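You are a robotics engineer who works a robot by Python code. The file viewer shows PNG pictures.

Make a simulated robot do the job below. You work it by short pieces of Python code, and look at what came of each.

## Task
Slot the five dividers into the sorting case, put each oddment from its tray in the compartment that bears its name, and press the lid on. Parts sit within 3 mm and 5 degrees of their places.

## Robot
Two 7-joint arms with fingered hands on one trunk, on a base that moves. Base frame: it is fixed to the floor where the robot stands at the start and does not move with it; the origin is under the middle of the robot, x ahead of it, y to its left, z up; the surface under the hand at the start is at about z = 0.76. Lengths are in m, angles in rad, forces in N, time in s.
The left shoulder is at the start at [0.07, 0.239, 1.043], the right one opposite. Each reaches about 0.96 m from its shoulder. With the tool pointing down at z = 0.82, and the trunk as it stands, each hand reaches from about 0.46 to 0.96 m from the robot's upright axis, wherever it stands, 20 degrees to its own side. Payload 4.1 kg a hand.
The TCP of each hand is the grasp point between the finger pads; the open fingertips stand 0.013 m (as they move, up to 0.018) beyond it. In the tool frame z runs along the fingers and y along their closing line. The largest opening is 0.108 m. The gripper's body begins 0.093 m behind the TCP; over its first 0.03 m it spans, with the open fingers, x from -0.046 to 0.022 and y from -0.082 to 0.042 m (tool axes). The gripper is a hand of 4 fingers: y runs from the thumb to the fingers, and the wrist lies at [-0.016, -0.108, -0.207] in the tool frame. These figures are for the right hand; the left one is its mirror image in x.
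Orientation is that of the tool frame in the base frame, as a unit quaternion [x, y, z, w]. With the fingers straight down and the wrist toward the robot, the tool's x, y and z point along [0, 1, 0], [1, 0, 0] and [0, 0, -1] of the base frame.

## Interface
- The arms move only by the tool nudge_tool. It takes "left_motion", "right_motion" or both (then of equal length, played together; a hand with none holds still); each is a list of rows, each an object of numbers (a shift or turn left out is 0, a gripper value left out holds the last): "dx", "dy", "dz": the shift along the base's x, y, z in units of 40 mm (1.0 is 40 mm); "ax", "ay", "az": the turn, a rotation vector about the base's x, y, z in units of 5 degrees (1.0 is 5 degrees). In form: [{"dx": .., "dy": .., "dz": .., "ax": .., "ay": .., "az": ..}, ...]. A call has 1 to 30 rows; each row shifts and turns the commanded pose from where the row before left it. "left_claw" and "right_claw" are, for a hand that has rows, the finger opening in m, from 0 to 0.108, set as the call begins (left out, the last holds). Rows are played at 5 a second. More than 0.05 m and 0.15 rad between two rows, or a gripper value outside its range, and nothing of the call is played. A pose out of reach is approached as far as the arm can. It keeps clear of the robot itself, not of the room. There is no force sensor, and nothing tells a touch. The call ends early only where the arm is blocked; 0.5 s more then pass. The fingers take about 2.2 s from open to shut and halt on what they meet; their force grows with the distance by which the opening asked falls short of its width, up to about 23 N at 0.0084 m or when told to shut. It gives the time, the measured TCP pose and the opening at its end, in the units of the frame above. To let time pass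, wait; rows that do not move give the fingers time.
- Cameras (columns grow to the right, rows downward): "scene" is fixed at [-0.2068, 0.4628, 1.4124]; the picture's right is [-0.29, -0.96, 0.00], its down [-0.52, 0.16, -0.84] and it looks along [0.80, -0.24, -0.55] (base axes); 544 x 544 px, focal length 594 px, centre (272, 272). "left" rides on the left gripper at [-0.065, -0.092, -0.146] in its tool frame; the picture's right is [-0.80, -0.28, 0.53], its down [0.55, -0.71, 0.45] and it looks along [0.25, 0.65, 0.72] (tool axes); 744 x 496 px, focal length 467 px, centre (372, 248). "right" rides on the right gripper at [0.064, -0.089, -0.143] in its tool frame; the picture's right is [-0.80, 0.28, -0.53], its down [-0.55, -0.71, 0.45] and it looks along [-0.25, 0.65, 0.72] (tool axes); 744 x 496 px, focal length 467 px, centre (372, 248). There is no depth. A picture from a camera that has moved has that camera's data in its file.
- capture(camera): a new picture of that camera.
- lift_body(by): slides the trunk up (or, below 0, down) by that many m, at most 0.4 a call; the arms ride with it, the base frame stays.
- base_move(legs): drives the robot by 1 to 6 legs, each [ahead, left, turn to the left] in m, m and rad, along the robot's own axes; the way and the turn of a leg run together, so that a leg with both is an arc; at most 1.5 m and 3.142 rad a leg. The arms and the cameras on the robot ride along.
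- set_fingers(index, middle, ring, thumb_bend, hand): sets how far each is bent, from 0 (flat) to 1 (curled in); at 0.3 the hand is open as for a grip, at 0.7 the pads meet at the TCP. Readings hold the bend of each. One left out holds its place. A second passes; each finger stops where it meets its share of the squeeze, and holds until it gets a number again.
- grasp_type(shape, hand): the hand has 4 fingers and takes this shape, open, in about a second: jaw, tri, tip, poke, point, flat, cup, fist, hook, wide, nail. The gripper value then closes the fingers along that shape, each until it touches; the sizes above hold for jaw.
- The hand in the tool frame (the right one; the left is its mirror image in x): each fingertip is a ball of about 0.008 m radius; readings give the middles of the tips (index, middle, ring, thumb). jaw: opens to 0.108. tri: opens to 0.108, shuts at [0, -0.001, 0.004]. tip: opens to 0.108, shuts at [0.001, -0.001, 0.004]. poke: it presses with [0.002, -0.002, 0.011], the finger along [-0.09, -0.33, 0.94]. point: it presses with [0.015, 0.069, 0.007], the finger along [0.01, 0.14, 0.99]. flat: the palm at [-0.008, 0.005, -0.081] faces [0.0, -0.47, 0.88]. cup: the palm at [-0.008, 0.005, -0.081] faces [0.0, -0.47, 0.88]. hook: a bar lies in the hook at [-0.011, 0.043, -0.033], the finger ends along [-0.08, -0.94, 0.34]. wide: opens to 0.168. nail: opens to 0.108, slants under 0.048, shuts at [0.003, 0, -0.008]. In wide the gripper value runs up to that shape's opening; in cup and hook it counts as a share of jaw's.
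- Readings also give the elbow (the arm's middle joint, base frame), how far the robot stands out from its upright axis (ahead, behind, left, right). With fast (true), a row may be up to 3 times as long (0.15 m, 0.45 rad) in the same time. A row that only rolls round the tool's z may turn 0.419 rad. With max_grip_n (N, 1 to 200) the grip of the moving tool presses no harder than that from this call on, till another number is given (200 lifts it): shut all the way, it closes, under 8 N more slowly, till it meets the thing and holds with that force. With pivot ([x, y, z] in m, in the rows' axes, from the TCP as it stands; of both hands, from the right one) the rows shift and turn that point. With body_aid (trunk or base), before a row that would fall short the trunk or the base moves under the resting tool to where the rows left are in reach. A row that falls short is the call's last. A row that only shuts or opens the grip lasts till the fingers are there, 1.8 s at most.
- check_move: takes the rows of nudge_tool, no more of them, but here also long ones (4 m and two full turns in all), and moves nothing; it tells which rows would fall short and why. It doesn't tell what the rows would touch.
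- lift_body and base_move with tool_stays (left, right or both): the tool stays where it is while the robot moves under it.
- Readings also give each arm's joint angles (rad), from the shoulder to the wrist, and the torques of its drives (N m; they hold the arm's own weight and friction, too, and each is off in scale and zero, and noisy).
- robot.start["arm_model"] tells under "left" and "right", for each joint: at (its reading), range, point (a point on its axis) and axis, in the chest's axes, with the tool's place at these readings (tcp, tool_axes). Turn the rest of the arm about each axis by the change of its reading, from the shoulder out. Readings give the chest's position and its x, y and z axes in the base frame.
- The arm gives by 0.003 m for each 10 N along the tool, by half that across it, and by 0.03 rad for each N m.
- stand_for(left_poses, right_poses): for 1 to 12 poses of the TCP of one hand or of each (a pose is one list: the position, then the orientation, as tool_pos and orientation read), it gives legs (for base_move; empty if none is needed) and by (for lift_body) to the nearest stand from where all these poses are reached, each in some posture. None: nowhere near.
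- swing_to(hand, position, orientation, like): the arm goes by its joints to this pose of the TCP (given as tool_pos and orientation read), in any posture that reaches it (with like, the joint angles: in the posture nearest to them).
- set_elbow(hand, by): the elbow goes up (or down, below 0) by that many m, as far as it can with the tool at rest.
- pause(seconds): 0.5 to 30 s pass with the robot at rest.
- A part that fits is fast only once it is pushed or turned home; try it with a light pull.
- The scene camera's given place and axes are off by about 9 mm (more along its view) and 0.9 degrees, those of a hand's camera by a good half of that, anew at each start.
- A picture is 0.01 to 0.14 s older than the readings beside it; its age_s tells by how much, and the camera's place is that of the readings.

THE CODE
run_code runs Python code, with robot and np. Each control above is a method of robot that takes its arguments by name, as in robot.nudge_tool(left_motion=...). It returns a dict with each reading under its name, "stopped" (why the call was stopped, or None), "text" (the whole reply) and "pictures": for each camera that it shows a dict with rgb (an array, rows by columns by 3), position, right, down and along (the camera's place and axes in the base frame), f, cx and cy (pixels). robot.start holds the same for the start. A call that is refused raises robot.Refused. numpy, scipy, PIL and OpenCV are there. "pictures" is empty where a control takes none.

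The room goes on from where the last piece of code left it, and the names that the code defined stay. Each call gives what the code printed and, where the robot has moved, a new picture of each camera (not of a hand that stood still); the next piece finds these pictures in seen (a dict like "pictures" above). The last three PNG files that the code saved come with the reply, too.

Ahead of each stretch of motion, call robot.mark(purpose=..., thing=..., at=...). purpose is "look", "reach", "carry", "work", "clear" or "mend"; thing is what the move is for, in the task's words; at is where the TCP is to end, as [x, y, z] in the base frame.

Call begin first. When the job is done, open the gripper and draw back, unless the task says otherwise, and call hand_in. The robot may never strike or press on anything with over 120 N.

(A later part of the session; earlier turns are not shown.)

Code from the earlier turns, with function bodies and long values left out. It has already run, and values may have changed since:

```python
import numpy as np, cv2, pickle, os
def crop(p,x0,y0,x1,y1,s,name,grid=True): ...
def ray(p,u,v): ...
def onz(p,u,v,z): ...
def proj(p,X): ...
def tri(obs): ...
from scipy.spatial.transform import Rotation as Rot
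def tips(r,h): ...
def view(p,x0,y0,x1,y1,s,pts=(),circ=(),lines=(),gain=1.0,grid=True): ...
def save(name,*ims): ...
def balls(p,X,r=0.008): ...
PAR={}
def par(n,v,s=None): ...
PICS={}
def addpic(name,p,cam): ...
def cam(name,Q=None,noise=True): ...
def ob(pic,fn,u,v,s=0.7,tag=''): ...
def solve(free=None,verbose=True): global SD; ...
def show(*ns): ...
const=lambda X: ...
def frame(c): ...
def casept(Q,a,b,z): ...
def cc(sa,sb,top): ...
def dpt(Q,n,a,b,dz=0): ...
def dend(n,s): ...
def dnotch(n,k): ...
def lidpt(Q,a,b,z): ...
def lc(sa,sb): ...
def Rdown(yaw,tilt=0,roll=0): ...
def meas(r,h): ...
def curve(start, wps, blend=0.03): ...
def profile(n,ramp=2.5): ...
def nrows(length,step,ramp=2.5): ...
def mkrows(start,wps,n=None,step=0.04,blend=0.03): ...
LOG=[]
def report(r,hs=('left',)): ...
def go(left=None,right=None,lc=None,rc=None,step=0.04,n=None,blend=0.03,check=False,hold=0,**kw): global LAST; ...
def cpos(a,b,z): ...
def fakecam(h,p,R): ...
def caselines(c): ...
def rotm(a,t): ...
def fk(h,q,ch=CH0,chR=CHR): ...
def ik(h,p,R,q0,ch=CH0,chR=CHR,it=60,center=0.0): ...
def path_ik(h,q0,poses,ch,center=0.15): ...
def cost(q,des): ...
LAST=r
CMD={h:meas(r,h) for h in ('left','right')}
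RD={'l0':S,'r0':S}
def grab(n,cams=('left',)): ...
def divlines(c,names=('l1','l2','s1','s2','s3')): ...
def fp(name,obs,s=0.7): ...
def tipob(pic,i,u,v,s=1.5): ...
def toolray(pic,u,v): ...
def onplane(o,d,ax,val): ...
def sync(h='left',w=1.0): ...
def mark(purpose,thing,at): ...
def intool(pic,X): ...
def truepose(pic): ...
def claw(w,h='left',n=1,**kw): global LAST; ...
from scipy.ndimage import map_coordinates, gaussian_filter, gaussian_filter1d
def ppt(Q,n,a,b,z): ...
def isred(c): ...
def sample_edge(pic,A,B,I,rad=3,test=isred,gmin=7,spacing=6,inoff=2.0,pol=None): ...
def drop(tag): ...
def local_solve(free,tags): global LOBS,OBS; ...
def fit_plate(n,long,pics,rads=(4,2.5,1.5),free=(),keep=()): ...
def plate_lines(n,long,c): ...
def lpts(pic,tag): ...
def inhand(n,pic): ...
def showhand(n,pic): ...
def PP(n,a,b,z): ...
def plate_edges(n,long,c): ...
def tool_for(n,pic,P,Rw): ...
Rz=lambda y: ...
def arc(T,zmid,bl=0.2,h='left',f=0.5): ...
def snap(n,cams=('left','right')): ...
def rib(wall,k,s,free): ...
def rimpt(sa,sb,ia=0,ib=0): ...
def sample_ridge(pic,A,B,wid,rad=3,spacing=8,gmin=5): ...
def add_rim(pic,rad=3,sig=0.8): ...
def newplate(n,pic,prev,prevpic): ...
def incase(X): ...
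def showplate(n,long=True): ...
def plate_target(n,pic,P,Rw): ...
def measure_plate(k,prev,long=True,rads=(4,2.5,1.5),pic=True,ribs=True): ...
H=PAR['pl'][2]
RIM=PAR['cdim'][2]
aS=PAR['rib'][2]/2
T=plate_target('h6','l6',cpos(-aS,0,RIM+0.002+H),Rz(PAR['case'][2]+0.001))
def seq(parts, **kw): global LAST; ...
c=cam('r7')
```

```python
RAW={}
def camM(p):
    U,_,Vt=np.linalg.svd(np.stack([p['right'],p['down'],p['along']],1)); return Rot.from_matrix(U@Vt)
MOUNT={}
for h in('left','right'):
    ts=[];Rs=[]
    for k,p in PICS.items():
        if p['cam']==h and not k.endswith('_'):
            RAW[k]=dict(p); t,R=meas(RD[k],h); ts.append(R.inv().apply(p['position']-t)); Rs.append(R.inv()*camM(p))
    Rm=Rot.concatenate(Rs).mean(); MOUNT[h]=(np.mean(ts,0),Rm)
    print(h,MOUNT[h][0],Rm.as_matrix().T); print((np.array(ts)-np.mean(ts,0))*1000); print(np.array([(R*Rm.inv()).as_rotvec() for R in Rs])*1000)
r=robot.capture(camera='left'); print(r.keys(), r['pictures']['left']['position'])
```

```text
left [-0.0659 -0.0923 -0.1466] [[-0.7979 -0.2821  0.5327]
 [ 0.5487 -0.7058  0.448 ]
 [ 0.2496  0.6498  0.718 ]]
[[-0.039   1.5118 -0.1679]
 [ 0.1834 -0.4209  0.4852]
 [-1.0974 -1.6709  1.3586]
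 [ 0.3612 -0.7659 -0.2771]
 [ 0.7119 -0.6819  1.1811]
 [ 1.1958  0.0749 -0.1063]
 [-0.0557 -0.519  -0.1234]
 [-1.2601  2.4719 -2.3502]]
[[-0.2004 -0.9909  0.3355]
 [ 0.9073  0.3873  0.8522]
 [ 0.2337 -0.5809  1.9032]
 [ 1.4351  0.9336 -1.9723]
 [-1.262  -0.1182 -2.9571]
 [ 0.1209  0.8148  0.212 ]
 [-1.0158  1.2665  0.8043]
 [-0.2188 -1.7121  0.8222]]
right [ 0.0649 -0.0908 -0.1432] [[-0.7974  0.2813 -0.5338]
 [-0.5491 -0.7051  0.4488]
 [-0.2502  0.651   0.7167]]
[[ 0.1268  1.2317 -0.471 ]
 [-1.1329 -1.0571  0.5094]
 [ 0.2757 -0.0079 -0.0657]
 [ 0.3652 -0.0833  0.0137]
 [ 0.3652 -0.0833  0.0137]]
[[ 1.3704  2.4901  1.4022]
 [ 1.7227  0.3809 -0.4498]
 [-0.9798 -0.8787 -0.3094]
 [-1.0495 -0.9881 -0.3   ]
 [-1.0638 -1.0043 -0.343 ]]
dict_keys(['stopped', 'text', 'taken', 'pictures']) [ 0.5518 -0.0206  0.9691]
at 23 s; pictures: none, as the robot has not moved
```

```python
MOUNT['left']=(np.array([-0.0654,-0.0922,-0.1463]),MOUNT['left'][1]); MOUNT['right']=(np.array([0.0643,-0.0894,-0.1432]),MOUNT['right'][1])
def setpose(p,pos,R):
    M=R.as_matrix(); return dict(p,position=np.array(pos),right=M[:,0],down=M[:,1],along=M[:,2])
def addpic(name,p,c,rd=None):
    p=dict(p,cam=c)
    if c=='scene': PICS[name]=p; return
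    RAW[name]=p; RD[name]=rd=rd or LAST; t,R=meas(rd,c); pt,Rt=t+R.apply(MOUNT[c][0]),R*MOUNT[c][1]
    PICS[name]=setpose(p,(pt+p['position'])/2,Rot.concatenate([Rt,camM(p)]).mean()); PICS[name+'_']=setpose(p,pt,Rt)
    par('n_'+name,np.zeros(6),np.r_[[.0006]*3,[.0013]*3])
for k in list(RAW): addpic(k,RAW[k],RAW[k]['cam'],RD[k])
def truepose(pic):
    h=PICS[pic]['cam']; c=cam(pic); d=PAR[h]; tm=MOUNT[h][0]+MOUNT[h][1].apply(d[:3]); Rm=MOUNT[h][1]*Rot.from_rotvec(d[3:])
    R=camM(c)*Rm.inv(); return c['position']-R.apply(tm),R
def intool(pic,X):
    p,R=truepose(pic); return R.inv().apply(np.array(X)-p)
def grab(n,cams=('left',)):
    for c in cams: addpic(c[0]+str(n),seen[c],c); RD[c[0]+str(n)]=LAST
def snap(n,cams=('left','right')):
    for c in cams: addpic(c[0]+str(n),robot.capture(camera=c)['pictures'][c],c); RD[c[0]+str(n)]=LAST
del PAR['h7']
solve(); show('left','right','z0','case','cdim','rib','pl')
for k in (4,5,6): showhand('h%d'%k,'l%d'%k)
measure_plate(7,6)
```

```text
cost 127.67933958009712 1674
left [ 0.0019  0.0017  0.0036 -0.0043 -0.0036 -0.0014] +- [0.0004 0.0004 0.0008 0.0016 0.0017 0.0013]
right [ 0.0054  0.0071 -0.0145 -0.004   0.0099 -0.0046] +- [0.0008 0.0007 0.0011 0.0018 0.0018 0.0012]
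z0 [0.7628] +- [0.0008]
case [0.6517 0.0691 0.4039] +- [0.0005 0.0005 0.0017]
cdim [0.2457 0.1553 0.0375] +- [0.0005 0.0003 0.0006]
rib [0.0035 0.0597 0.0494 0.0035 0.003  0.0038] +- [0.0002 0.0002 0.0002 0.0001 0.0001 0.0001]
pl [0.2379 0.149  0.0333 0.0024 0.0598 0.05   0.0034] +- [0.0005 0.002  0.0002 0.     0.0001 0.001  0.0001]
h4 in tool mm [-18.12   2.14  -0.76] roll,pitch,yaw deg [-0.96  2.37  5.19]
h5 in tool mm [-18.04   1.94  -0.57] roll,pitch,yaw deg [-0.27  2.46  5.18]
h6 in tool mm [-18.12   1.66  -0.79] roll,pitch,yaw deg [-0.63  2.46  4.57]
h7 in tool mm [-18.1    1.7   -0.71] roll,pitch,yaw deg [-0.6   2.47  4.54]
   +end bot [-24.98 118.44  30.24]
   -end bot [ -24.84 -119.43   29.69]
   +end top [-24.96 118.37  63.58]
   -end top [ -24.82 -119.51   63.03]
noise [ 0.277   0.6762  0.4508  0.3067 -0.8789 -0.0088] [ 0.2565 -0.0377  0.1142 -0.1191  0.4099  0.6502]
at 23 s; pictures: a.png
```

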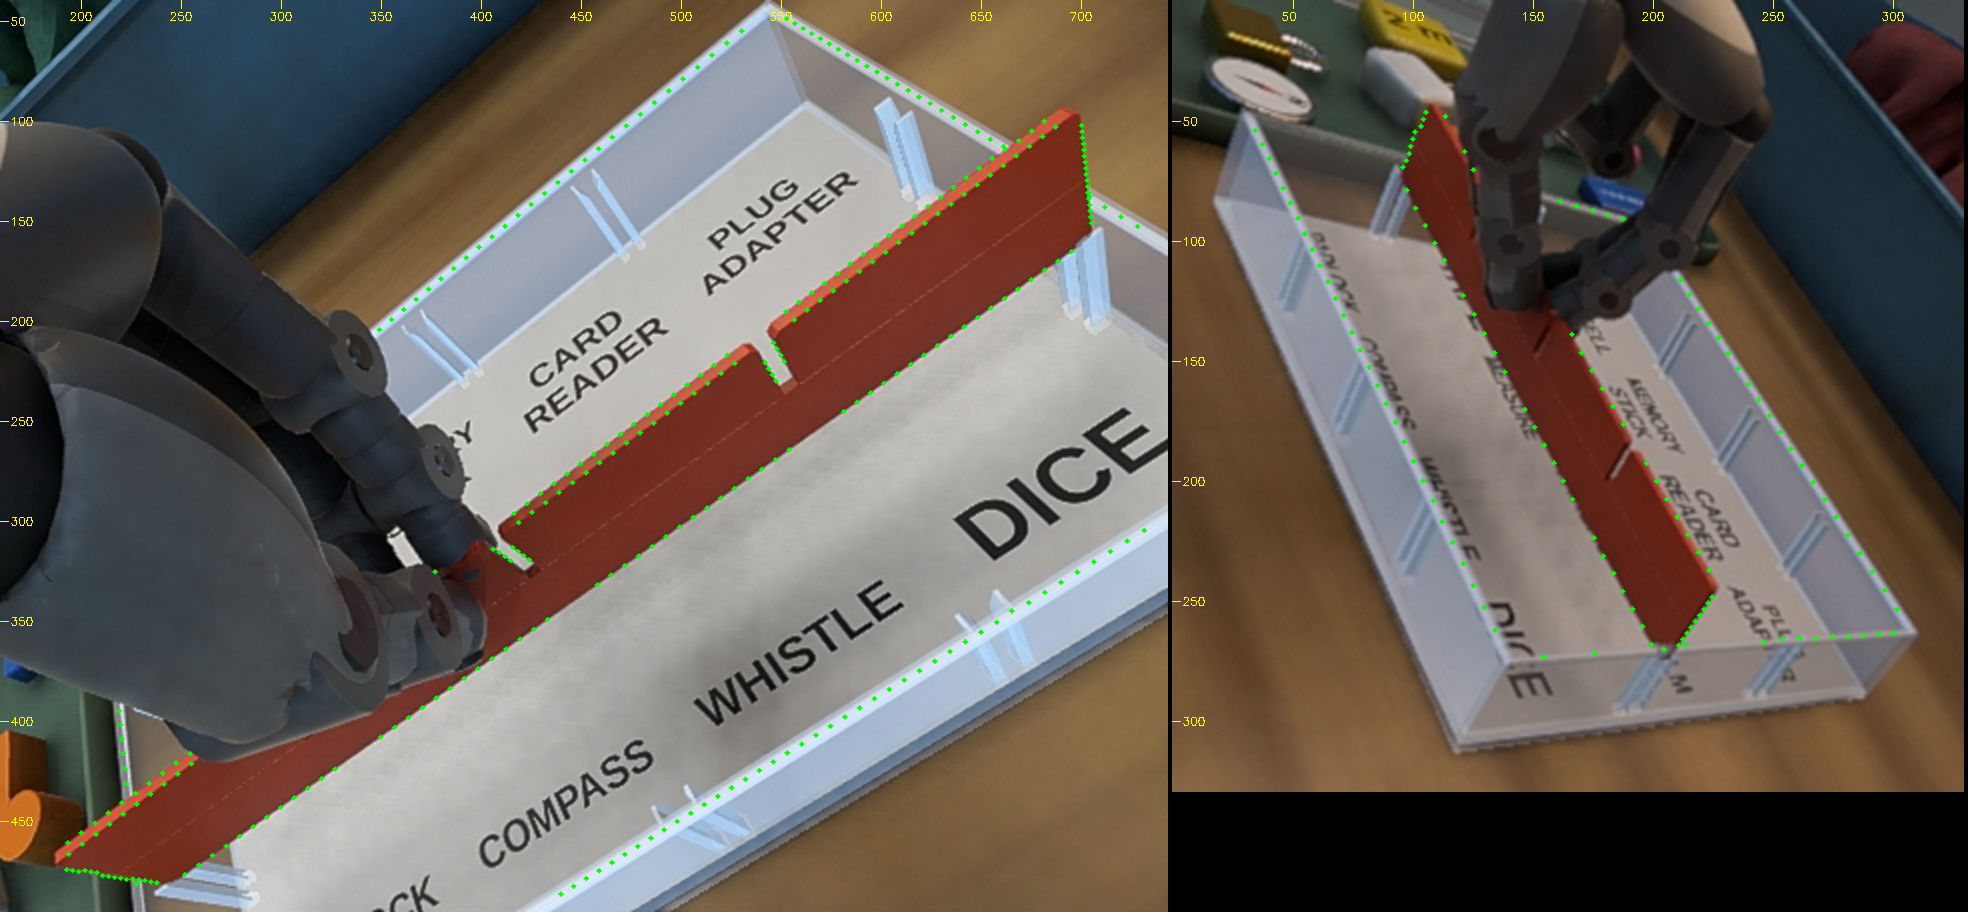

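```python
p,R=CMD['left']; e1,e2=frame(PAR['case'])
r=seq([([(p-[0,0,0.029]+0.0003*e2,None)],7)])
measure_plate(8,7)
```

```text
left t 24.8 pos [0.6216 0.0753 0.7983] err mm [-0.   0.3  1.1] rot err mrad [ 6.2 -1.4 -4.2] grip 0.0004 stopped None
[14.44, 0.04, 5.56, 8.77, -0.3, 0.32, 0.53]
h8 in tool mm [-18.15   1.56  -1.1 ] roll,pitch,yaw deg [-0.78  2.5   4.46]
   +end bot [-24.72 119.04   2.49]
   -end bot [ -24.83 -118.84    2.89]
   +end top [-24.74 119.09  35.83]
   -end top [ -24.85 -118.78   36.23]
noise [-0.8302  0.301   0.9564  2.0554 -1.3812 -0.4303] [ 0.2711 -0.1534  0.2436 -0.5359  0.5138  0.3176]
at 25 s; pictures: scene, left, a.png
```

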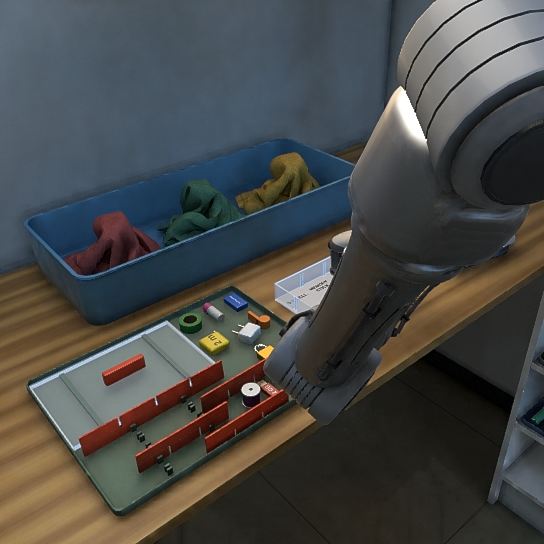

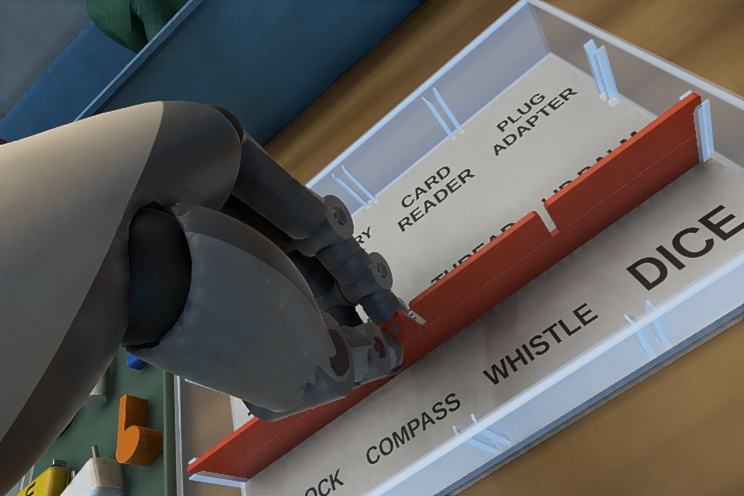

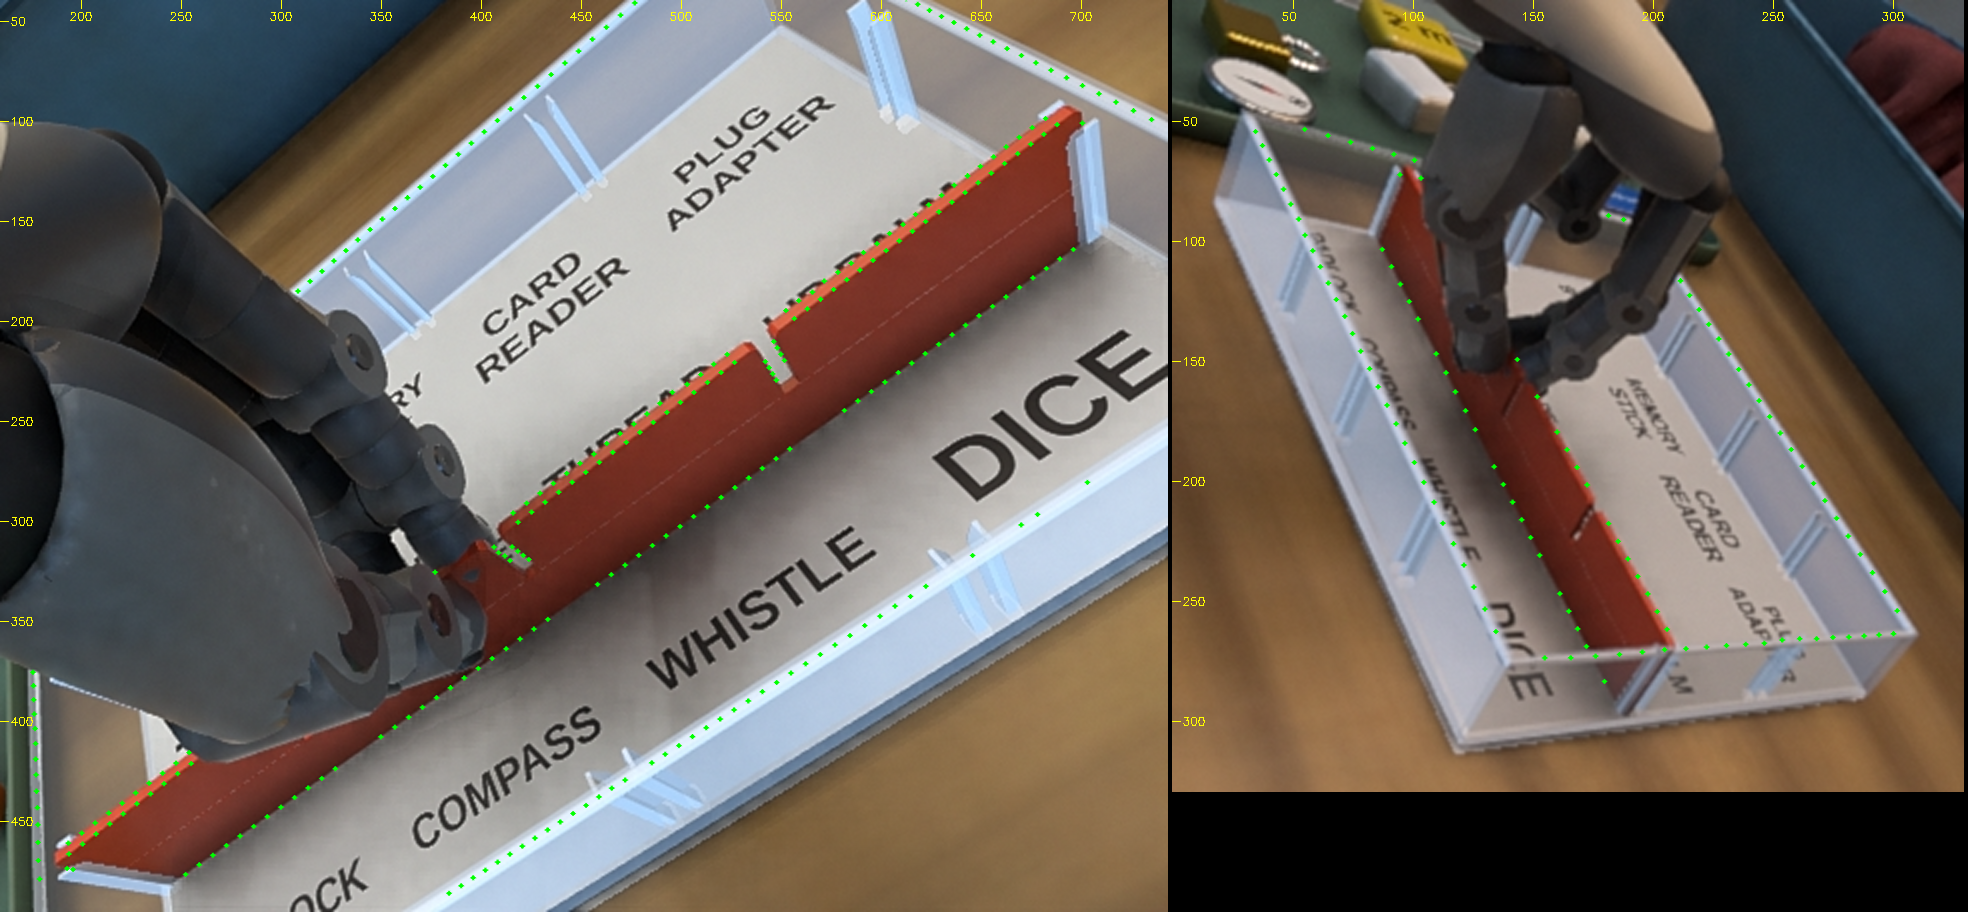

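```python
def rectify(pic,z,res=0.00025,ext=(0.085,0.13),fn=None):
    a=np.arange(ext[0],-ext[0],-res); b=np.arange(ext[1],-ext[1],-res); B,A=np.meshgrid(b,a)
    e1,e2=frame(PAR['case']); X=cpos(0,0,z)+A[...,None]*e1+B[...,None]*e2
    uv=proj(cam(pic),X.reshape(-1,3)).reshape(*A.shape,2).astype(np.float32)
    return cv2.remap(PICS[pic]['rgb'],uv[...,0],uv[...,1],cv2.INTER_CUBIC)
def ncc(a,b):
    a=a.mean(2);b=b.mean(2); a=a-gaussian_filter(a,12); b=b-gaussian_filter(b,12); return (a*b).sum()/np.sqrt((a*a).sum()*(b*b).sum())
for z in np.arange(0.001,0.0045,0.0005):
    A,B,C=rectify('l5',z),rectify('r1',z),rectify('l7',z)
    sl=(slice(280,400),slice(540,960)); sl2=(slice(80,200),slice(540,960))
    print(round(z,4),round(ncc(A[sl],B[sl]),3),round(ncc(C[sl2],B[sl2]),3))
save('a.png',rectify('r1',0.0027))
```

```text
0.001 0.311 0.315
0.0015 0.532 0.539
0.002 0.655 0.695
0.0025 0.612 0.701
0.003 0.432 0.553
0.0035 0.218 0.324
0.004 0.066 0.121
at 25 s; pictures: a.png
```

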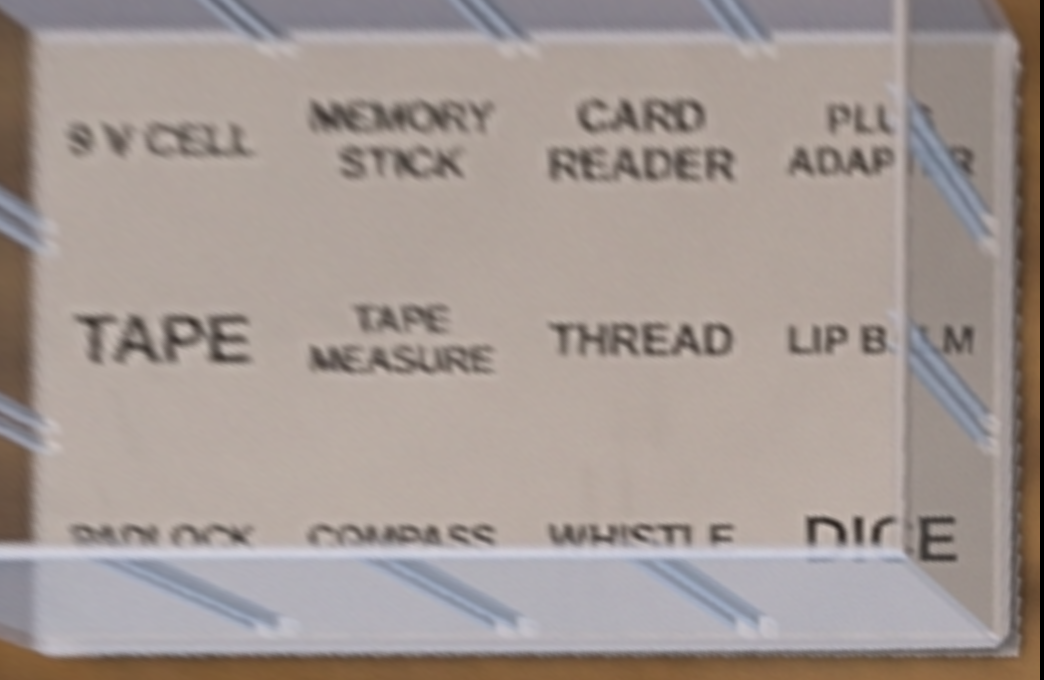

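```python
# second long divider where it stands now
par('t1',np.r_[dpt(PAR,'l1',0,0),0,0,PAR['l1'][2]])
fit_plate('t1',True,['l4'],rads=(4,2.5,1.5)); print(PAR['t1'],dpt(PAR,'l1',0,0)); drop('t1')
G=dpt(PAR,'l1',0.001,0.018); RG=Rdown(PAR['l1'][2]-np.radians(3),-np.radians(2.5))
p,R=CMD['left']
mark('clear','first long divider',p+[0,0,0.05])
r=seq([([(p+[0,0,0.001],None)],2),([(p+[0,0,0.03],None)],3)],left_claw=0.014)
mark('reach','second long divider',G)
r=go(left=[(p+[0,0,0.075],None,0.04),(G+[0,0,0.075],RG,0.05),(G+[0,0,0.022],RG)],step=0.04)
print(r['left_fingertips'])
```

```text
[ 0.452   0.46    0.7965 -0.0075  0.0481  0.4104] [0.4494 0.4604 0.7981]
left t 27.2 pos [0.6218 0.0743 0.8278] err mm [ 0.2 -0.7  0.6] rot err mrad [ 6.2 -1.4 -4.2] grip 0.0159 stopped None
[16.96, 0.92, 6.72, 9.71, -0.82, 0.2, 0.49]
left t 31.5 pos [0.444  0.4742 0.8201] err mm [ 0.9 -3.1  0. ] rot err mrad [ 2.2 -0.5  2.7] grip 0.0159 stopped None
[[-0.0095, 0.0146, 0.0043], [0.009, 0.0152, 0.0037], [0.0271, -0.0067, -0.0604], [0.0003, -0.0149, 0.0032]]
at 32 s; pictures: scene, left
```

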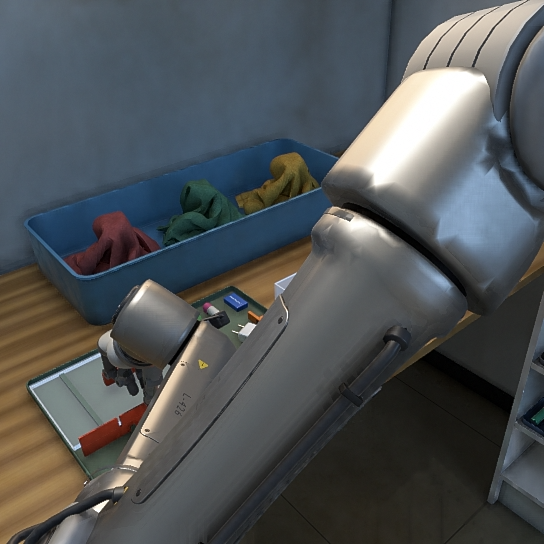

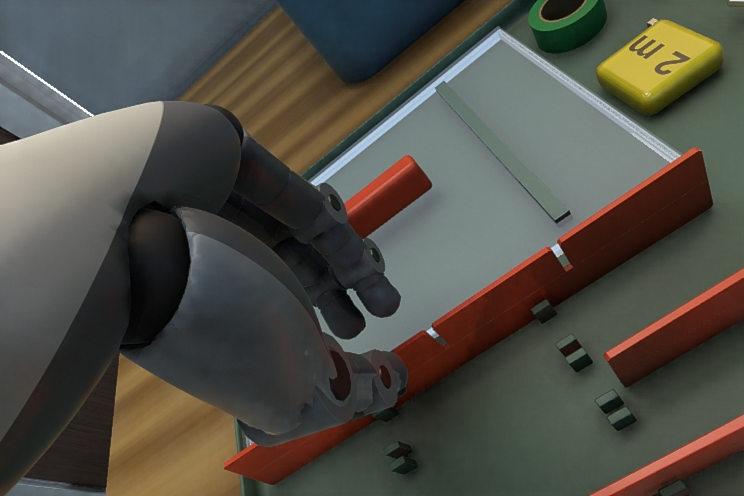

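```python
grab(9)
par('h9',PAR['t1']); fit_plate('h9',True,['l9'],rads=(8,5,2.5,1.5)); showhand('h9','l9'); print(PAR['h9'],len(lpts('l9','h9')))
save('a.png',view(cam('l9'),200,100,744,496,2,pts=lpts('l9','h9')))
print(LAST['left_joint angles'])
```

```text
h9 in tool mm [-16.     3.22  23.3 ] roll,pitch,yaw deg [-0.28  8.98  2.77]
[ 0.453   0.461   0.7971 -0.0254  0.1106  0.4088] 154
[-0.295, 0.862, -0.29, 2.028, 0.101, -0.981, 1.03]
at 32 s; pictures: a.png
```

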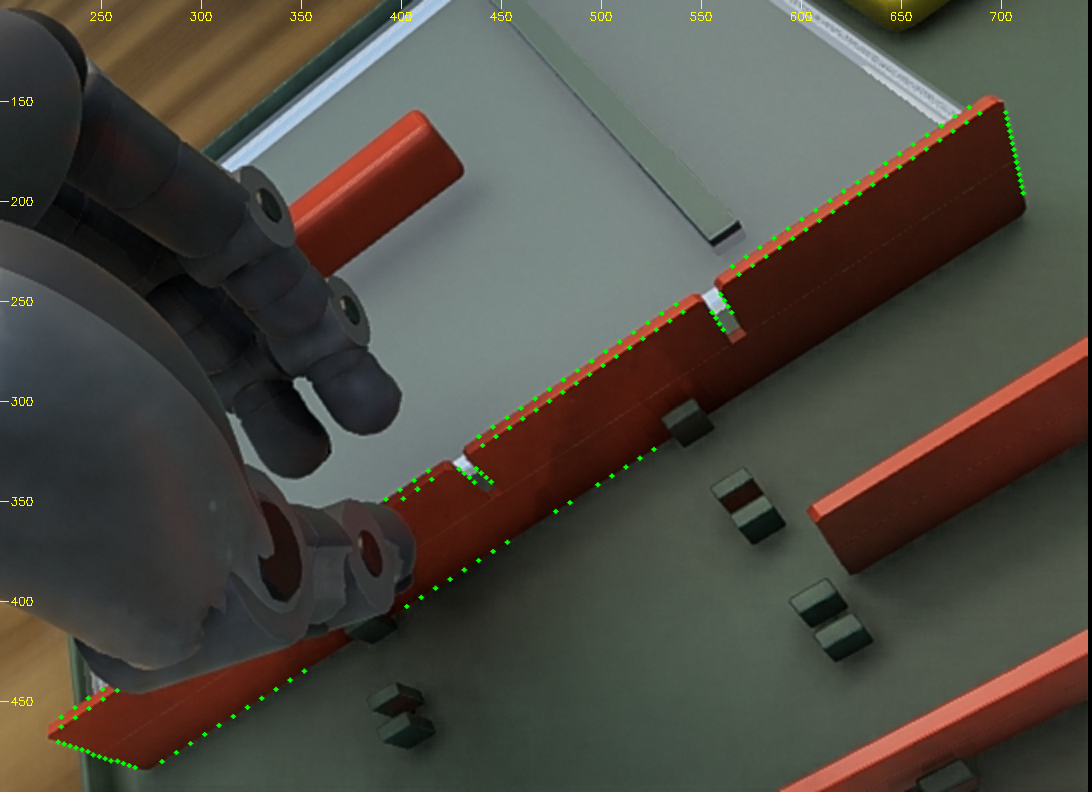

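```python
p,R=CMD['left']
r=seq([([(p+0.0008*e1+0.002*e2+[0,0,-0.0265],None)],5)])
r=claw(0.0)
mark('carry','second long divider',cpos(0.0247,0.018,0.035))
r=go(left=[(CMD['left'][0]+[0,0,0.07],None)],step=0.022)
print(r['left_fingertips'])
```

```text
left t 33.0 pos [0.4434 0.48   0.7942] err mm [0.4 0.5 0.6] rot err mrad [1.7 2.2 1.6] grip 0.0159 stopped None
[0.76, 20.1, 10.38, 8.82, -0.67, 0.47, 0.53]
left t 34.1 pos [0.4429 0.48   0.7941] err mm [-0.1  0.5  0.5] rot err mrad [1.7 2.2 1.6] grip 0.0 stopped None
[[-0.0098, 0.006, 0.0046], [0.0087, 0.0048, 0.0038], [0.0269, -0.0071, -0.0615], [-0.0005, -0.0081, 0.003]]
left t 35.8 pos [0.4428 0.4788 0.8637] err mm [-0.2 -0.7  0.1] rot err mrad [0.6 0.6 1.6] grip 0.0 stopped None
[[-0.0066, 0.007, 0.0051], [0.0117, 0.0043, 0.0032], [0.0276, -0.0055, -0.0714], [-0.0011, -0.0068, 0.0029]]
at 36 s; pictures: scene, left
```

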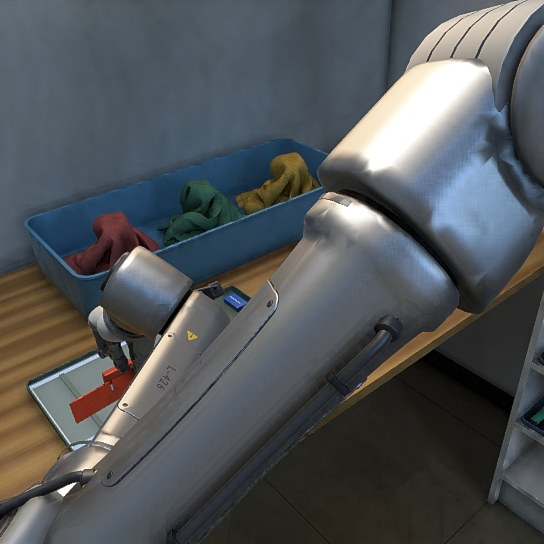

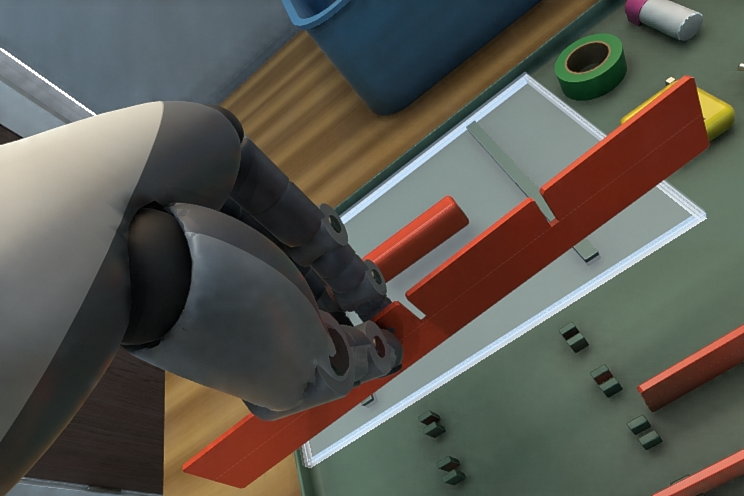

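```python
grab(10)
def init_plate(n,pic,prev,prevpic,pts,long=True):
    newplate(n,pic,prev,prevpic); li=0 if long else 1
    for (a,b,z),u,v in pts: ob(pic,(lambda Q,a=a,b=b,z=z:ppt(Q,n,a*Q['pl'][3]/2,b*Q['pl'][li]/2,-z*Q['pl'][2])),u,v,1,'init')
    local_solve([n],['init']); drop('init'); fit_plate(n,long,[pic],rads=(4,2.5,1.5)); showhand(n,pic); print(len(lpts(pic,n)))
init_plate('h10','l10','h8','l8',[((-1,-1,0),694,76),((-1,-1,1),710,148),((-1,1,0),182,470),((-1,1,1),244,489),((-1,-.5,.5),555,223),((-1,0,.5),425,317)])
save('a.png',view(cam('l10'),160,60,744,496,2,pts=lpts('l10','h10')))
T=tool_for('h10','l10',cpos(aS,0,RIM+0.012+H),Rz(PAR['case'][2])); print(T[0],T[1].apply([0,0,1]))
```

```text
h10 in tool mm [-19.56   3.53  -4.82] roll,pitch,yaw deg [-1.16  8.82  5.57]
209
[0.6659 0.0967 0.8409] [ 0.1367  0.0722 -0.988 ]
at 36 s; pictures: a.png
```

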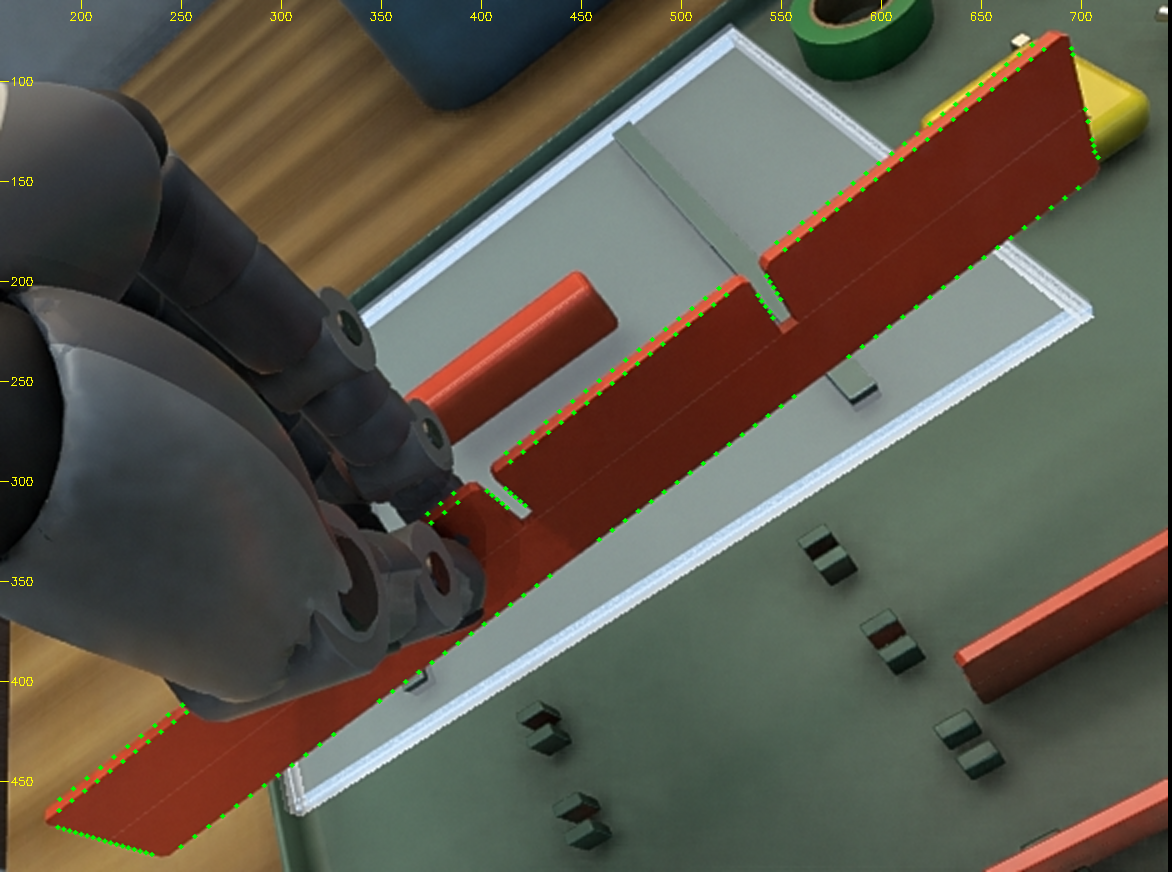

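```python
T=tool_for('h10','l10',cpos(aS,0,RIM+0.010+H),Rz(PAR['case'][2]))
sync('left',0.5)
p,R=CMD['left']
r=go(left=[(p+(T[0]-p)*0.3+[0,0,0.025],Rot.from_rotvec(0.3*(T[1]*R.inv()).as_rotvec())*R,0.1),(T[0]+[0,0,0.04],T[1],0.04),T],step=0.036)
measure_plate(11,10,rads=(6,4,2.5,1.5))
```

```text
left t 40.2 pos [0.6653 0.0964 0.8388] err mm [-0.6 -0.3 -0.1] rot err mrad [ 4.6  1.7 -4.2] grip 0.0 stopped None
h11 in tool mm [-20.41   3.1   -6.1 ] roll,pitch,yaw deg [-1.37 12.11  2.21]
   +end bot [ 28.63 117.5   49.51]
   -end bot [  13.61 -119.89   47.7 ]
   +end top [ 30.52 117.13  82.79]
   -end top [  15.51 -120.27   80.99]
noise [ 0.3387  0.2164  0.1664  0.5616 -1.3105  1.1586] [ 0.2402 -0.0313  0.0718 -1.2163 -0.5111 -1.7021]
at 40 s; pictures: scene, left, a.png
```

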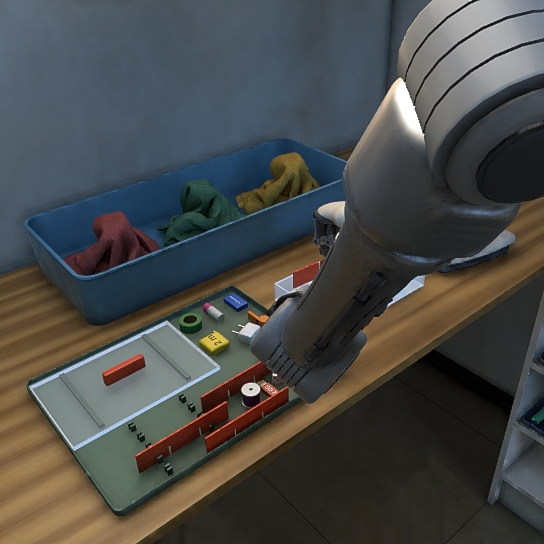

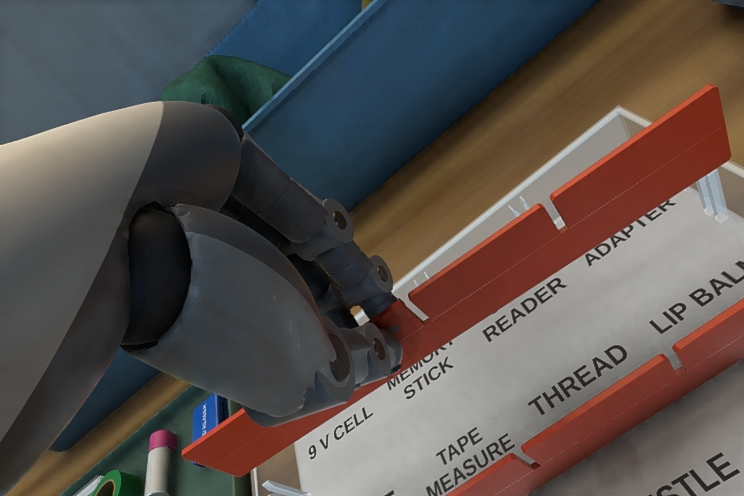

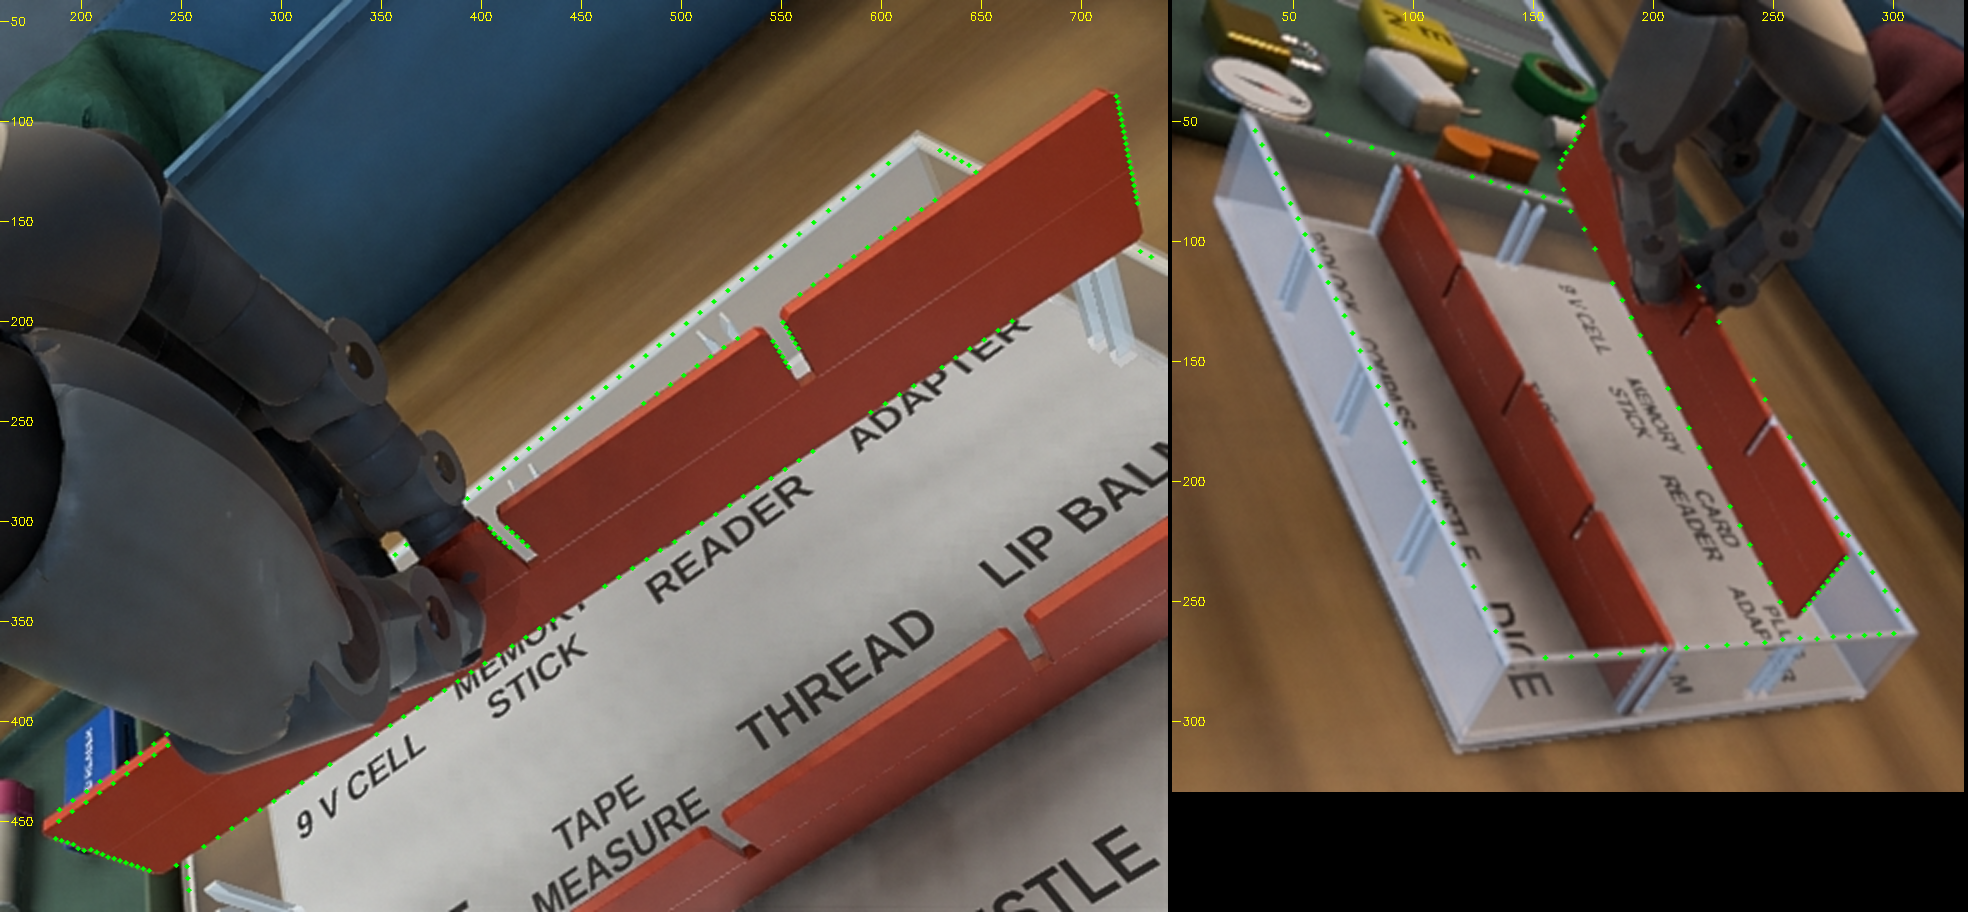

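```python
def refit(k,long=True,pts=None,pic=True):
    l,r_,n='l%d'%k,'r%d'%k,'h%d'%k; li=0 if long else 1
    if pts:
        for (a,b,z),u,v in pts: ob(l,(lambda Q,a=a,b=b,z=z:ppt(Q,n,a*Q['pl'][3]/2,b*Q['pl'][li]/2,-z*Q['pl'][2])),u,v,1,'init')
        local_solve([n],['init']); drop('init')
    fit_plate(n,long,[l],rads=(3.5,2.5,1.5))
    fit_plate(n,long,[l,r_],rads=(3,2,1.5),free=['n_'+l,'n_'+r_],keep=['rim'+l,'rim'+r_])
    showhand(n,l); showplate(n,long); print('noise',PAR['n_'+l]*1000,PAR['n_'+r_]*1000,len(lpts(l,n)))
    if pic: save('a.png',view(cam(l),160,40,744,496,2,pts=lpts(l,n)+lpts(l,'rim'+l)),view(cam(r_),0,0,330,330,2.4,pts=lpts(r_,n)+lpts(r_,'rim'+r_)))
refit(11,pts=[((-1,-1,0),717.5,84),((-1,-1,1),731,158),((-1,1,0),180,456),((-1,1,1),238,477),((-1,-.502,.5),563,230),((-1,0,.5),427,321)])
print(LAST['left_fingertips'])
```

```text
h11 in tool mm [-20.56   2.43  -5.37] roll,pitch,yaw deg [-0.76 10.01  2.22]
   +end bot [ 29.25 117.77  49.81]
   -end bot [  14.34 -119.61   45.88]
   +end top [ 29.94 117.18  83.13]
   -end top [  15.02 -120.2    79.21]
noise [-0.0306  0.1333  0.165  -0.0221 -0.2047  0.6582] [ 0.0157  0.1267  0.3539 -1.2132 -0.6904 -0.8298] 221
[[-0.0106, 0.0054, 0.0044], [0.0096, 0.0047, 0.0038], [0.0276, -0.0055, -0.0714], [-0.0016, -0.0065, 0.002]]
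at 40 s; pictures: a.png
```

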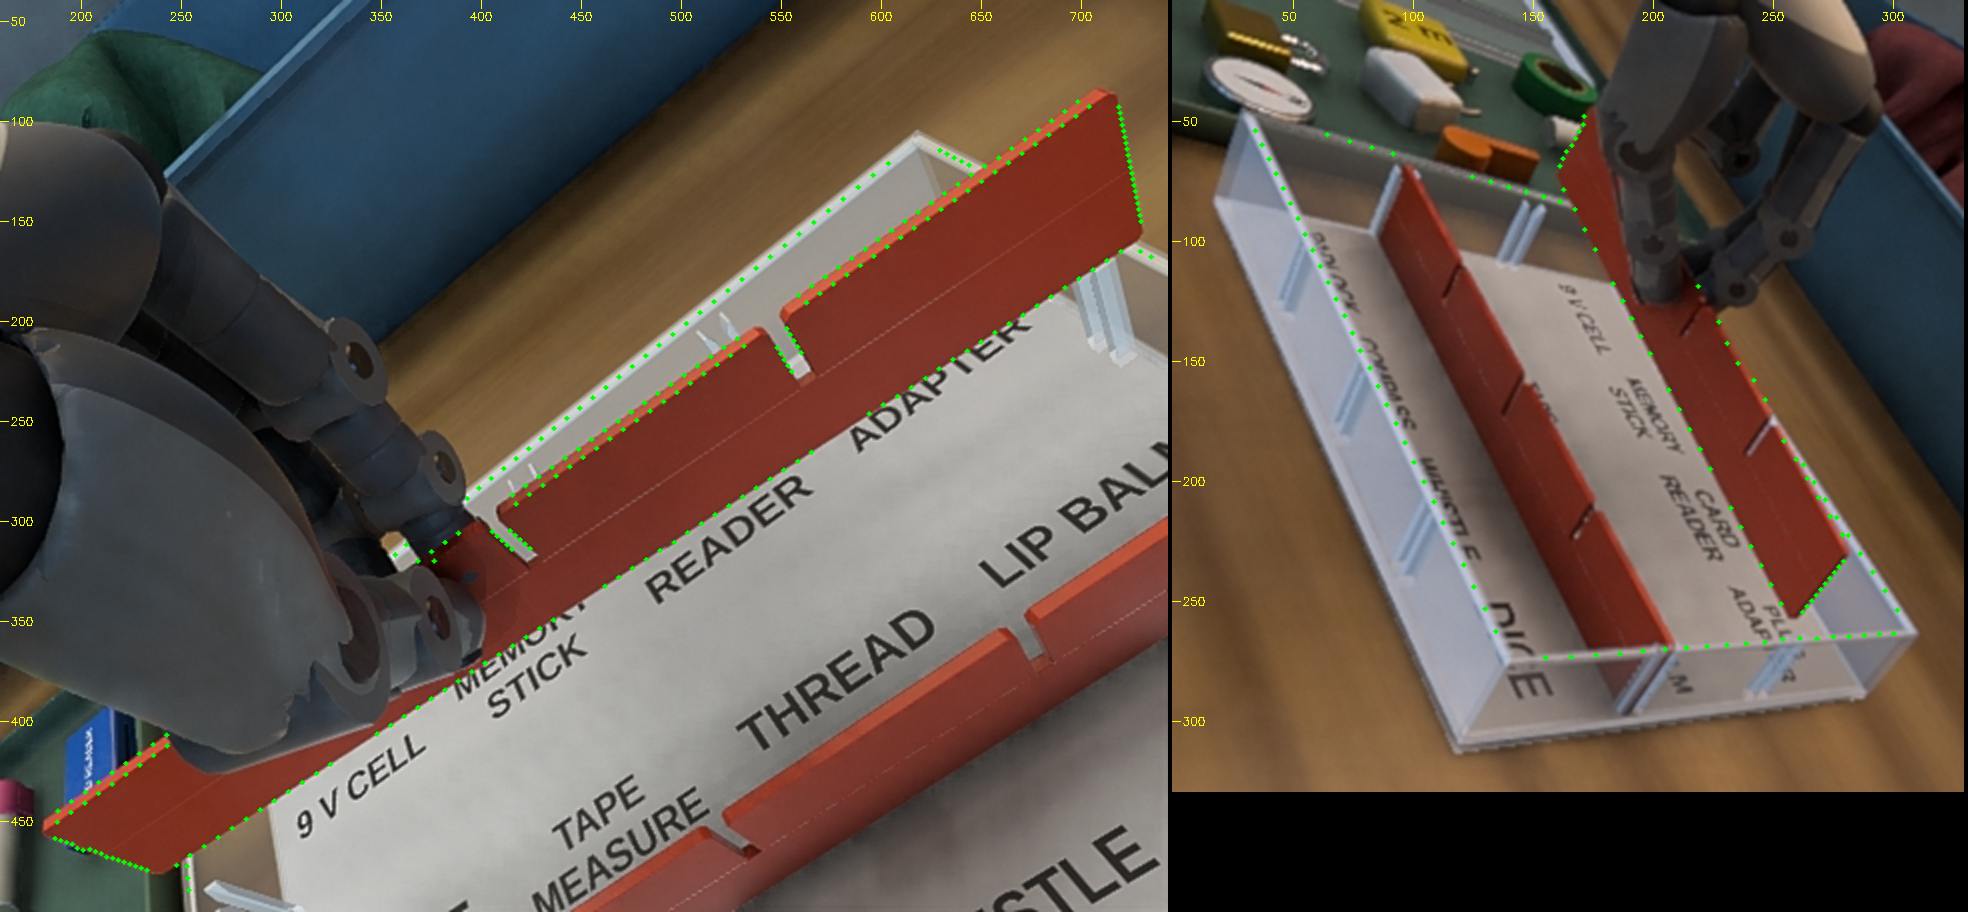

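```python
T=plate_target('h11','l11',cpos(aS,0,RIM+0.003+H),Rz(PAR['case'][2]))
r=go(left=[T],n=4)
measure_plate(12,11,rads=(5,3.5,2.5,1.5))
```

```text
left t 41.5 pos [0.6657 0.0972 0.8308] err mm [-0.6 -1.2 -0.4] rot err mrad [ 0.6 -1.6 -3.5] grip 0.0 stopped None
h12 in tool mm [-20.56   2.45  -5.35] roll,pitch,yaw deg [-0.73 10.19  2.22]
   +end bot [ 24.88 119.87  39.9 ]
   -end bot [  25.52 -118.     40.05]
   +end top [ 24.89 119.89  73.24]
   -end top [  25.53 -117.98   73.39]
noise [-0.6495  0.623   0.5972 -0.1628 -1.2713  1.0982] [ 0.1003  0.0574  0.3683 -1.4281 -0.9751 -0.9389]
at 42 s; pictures: scene, left, a.png
```

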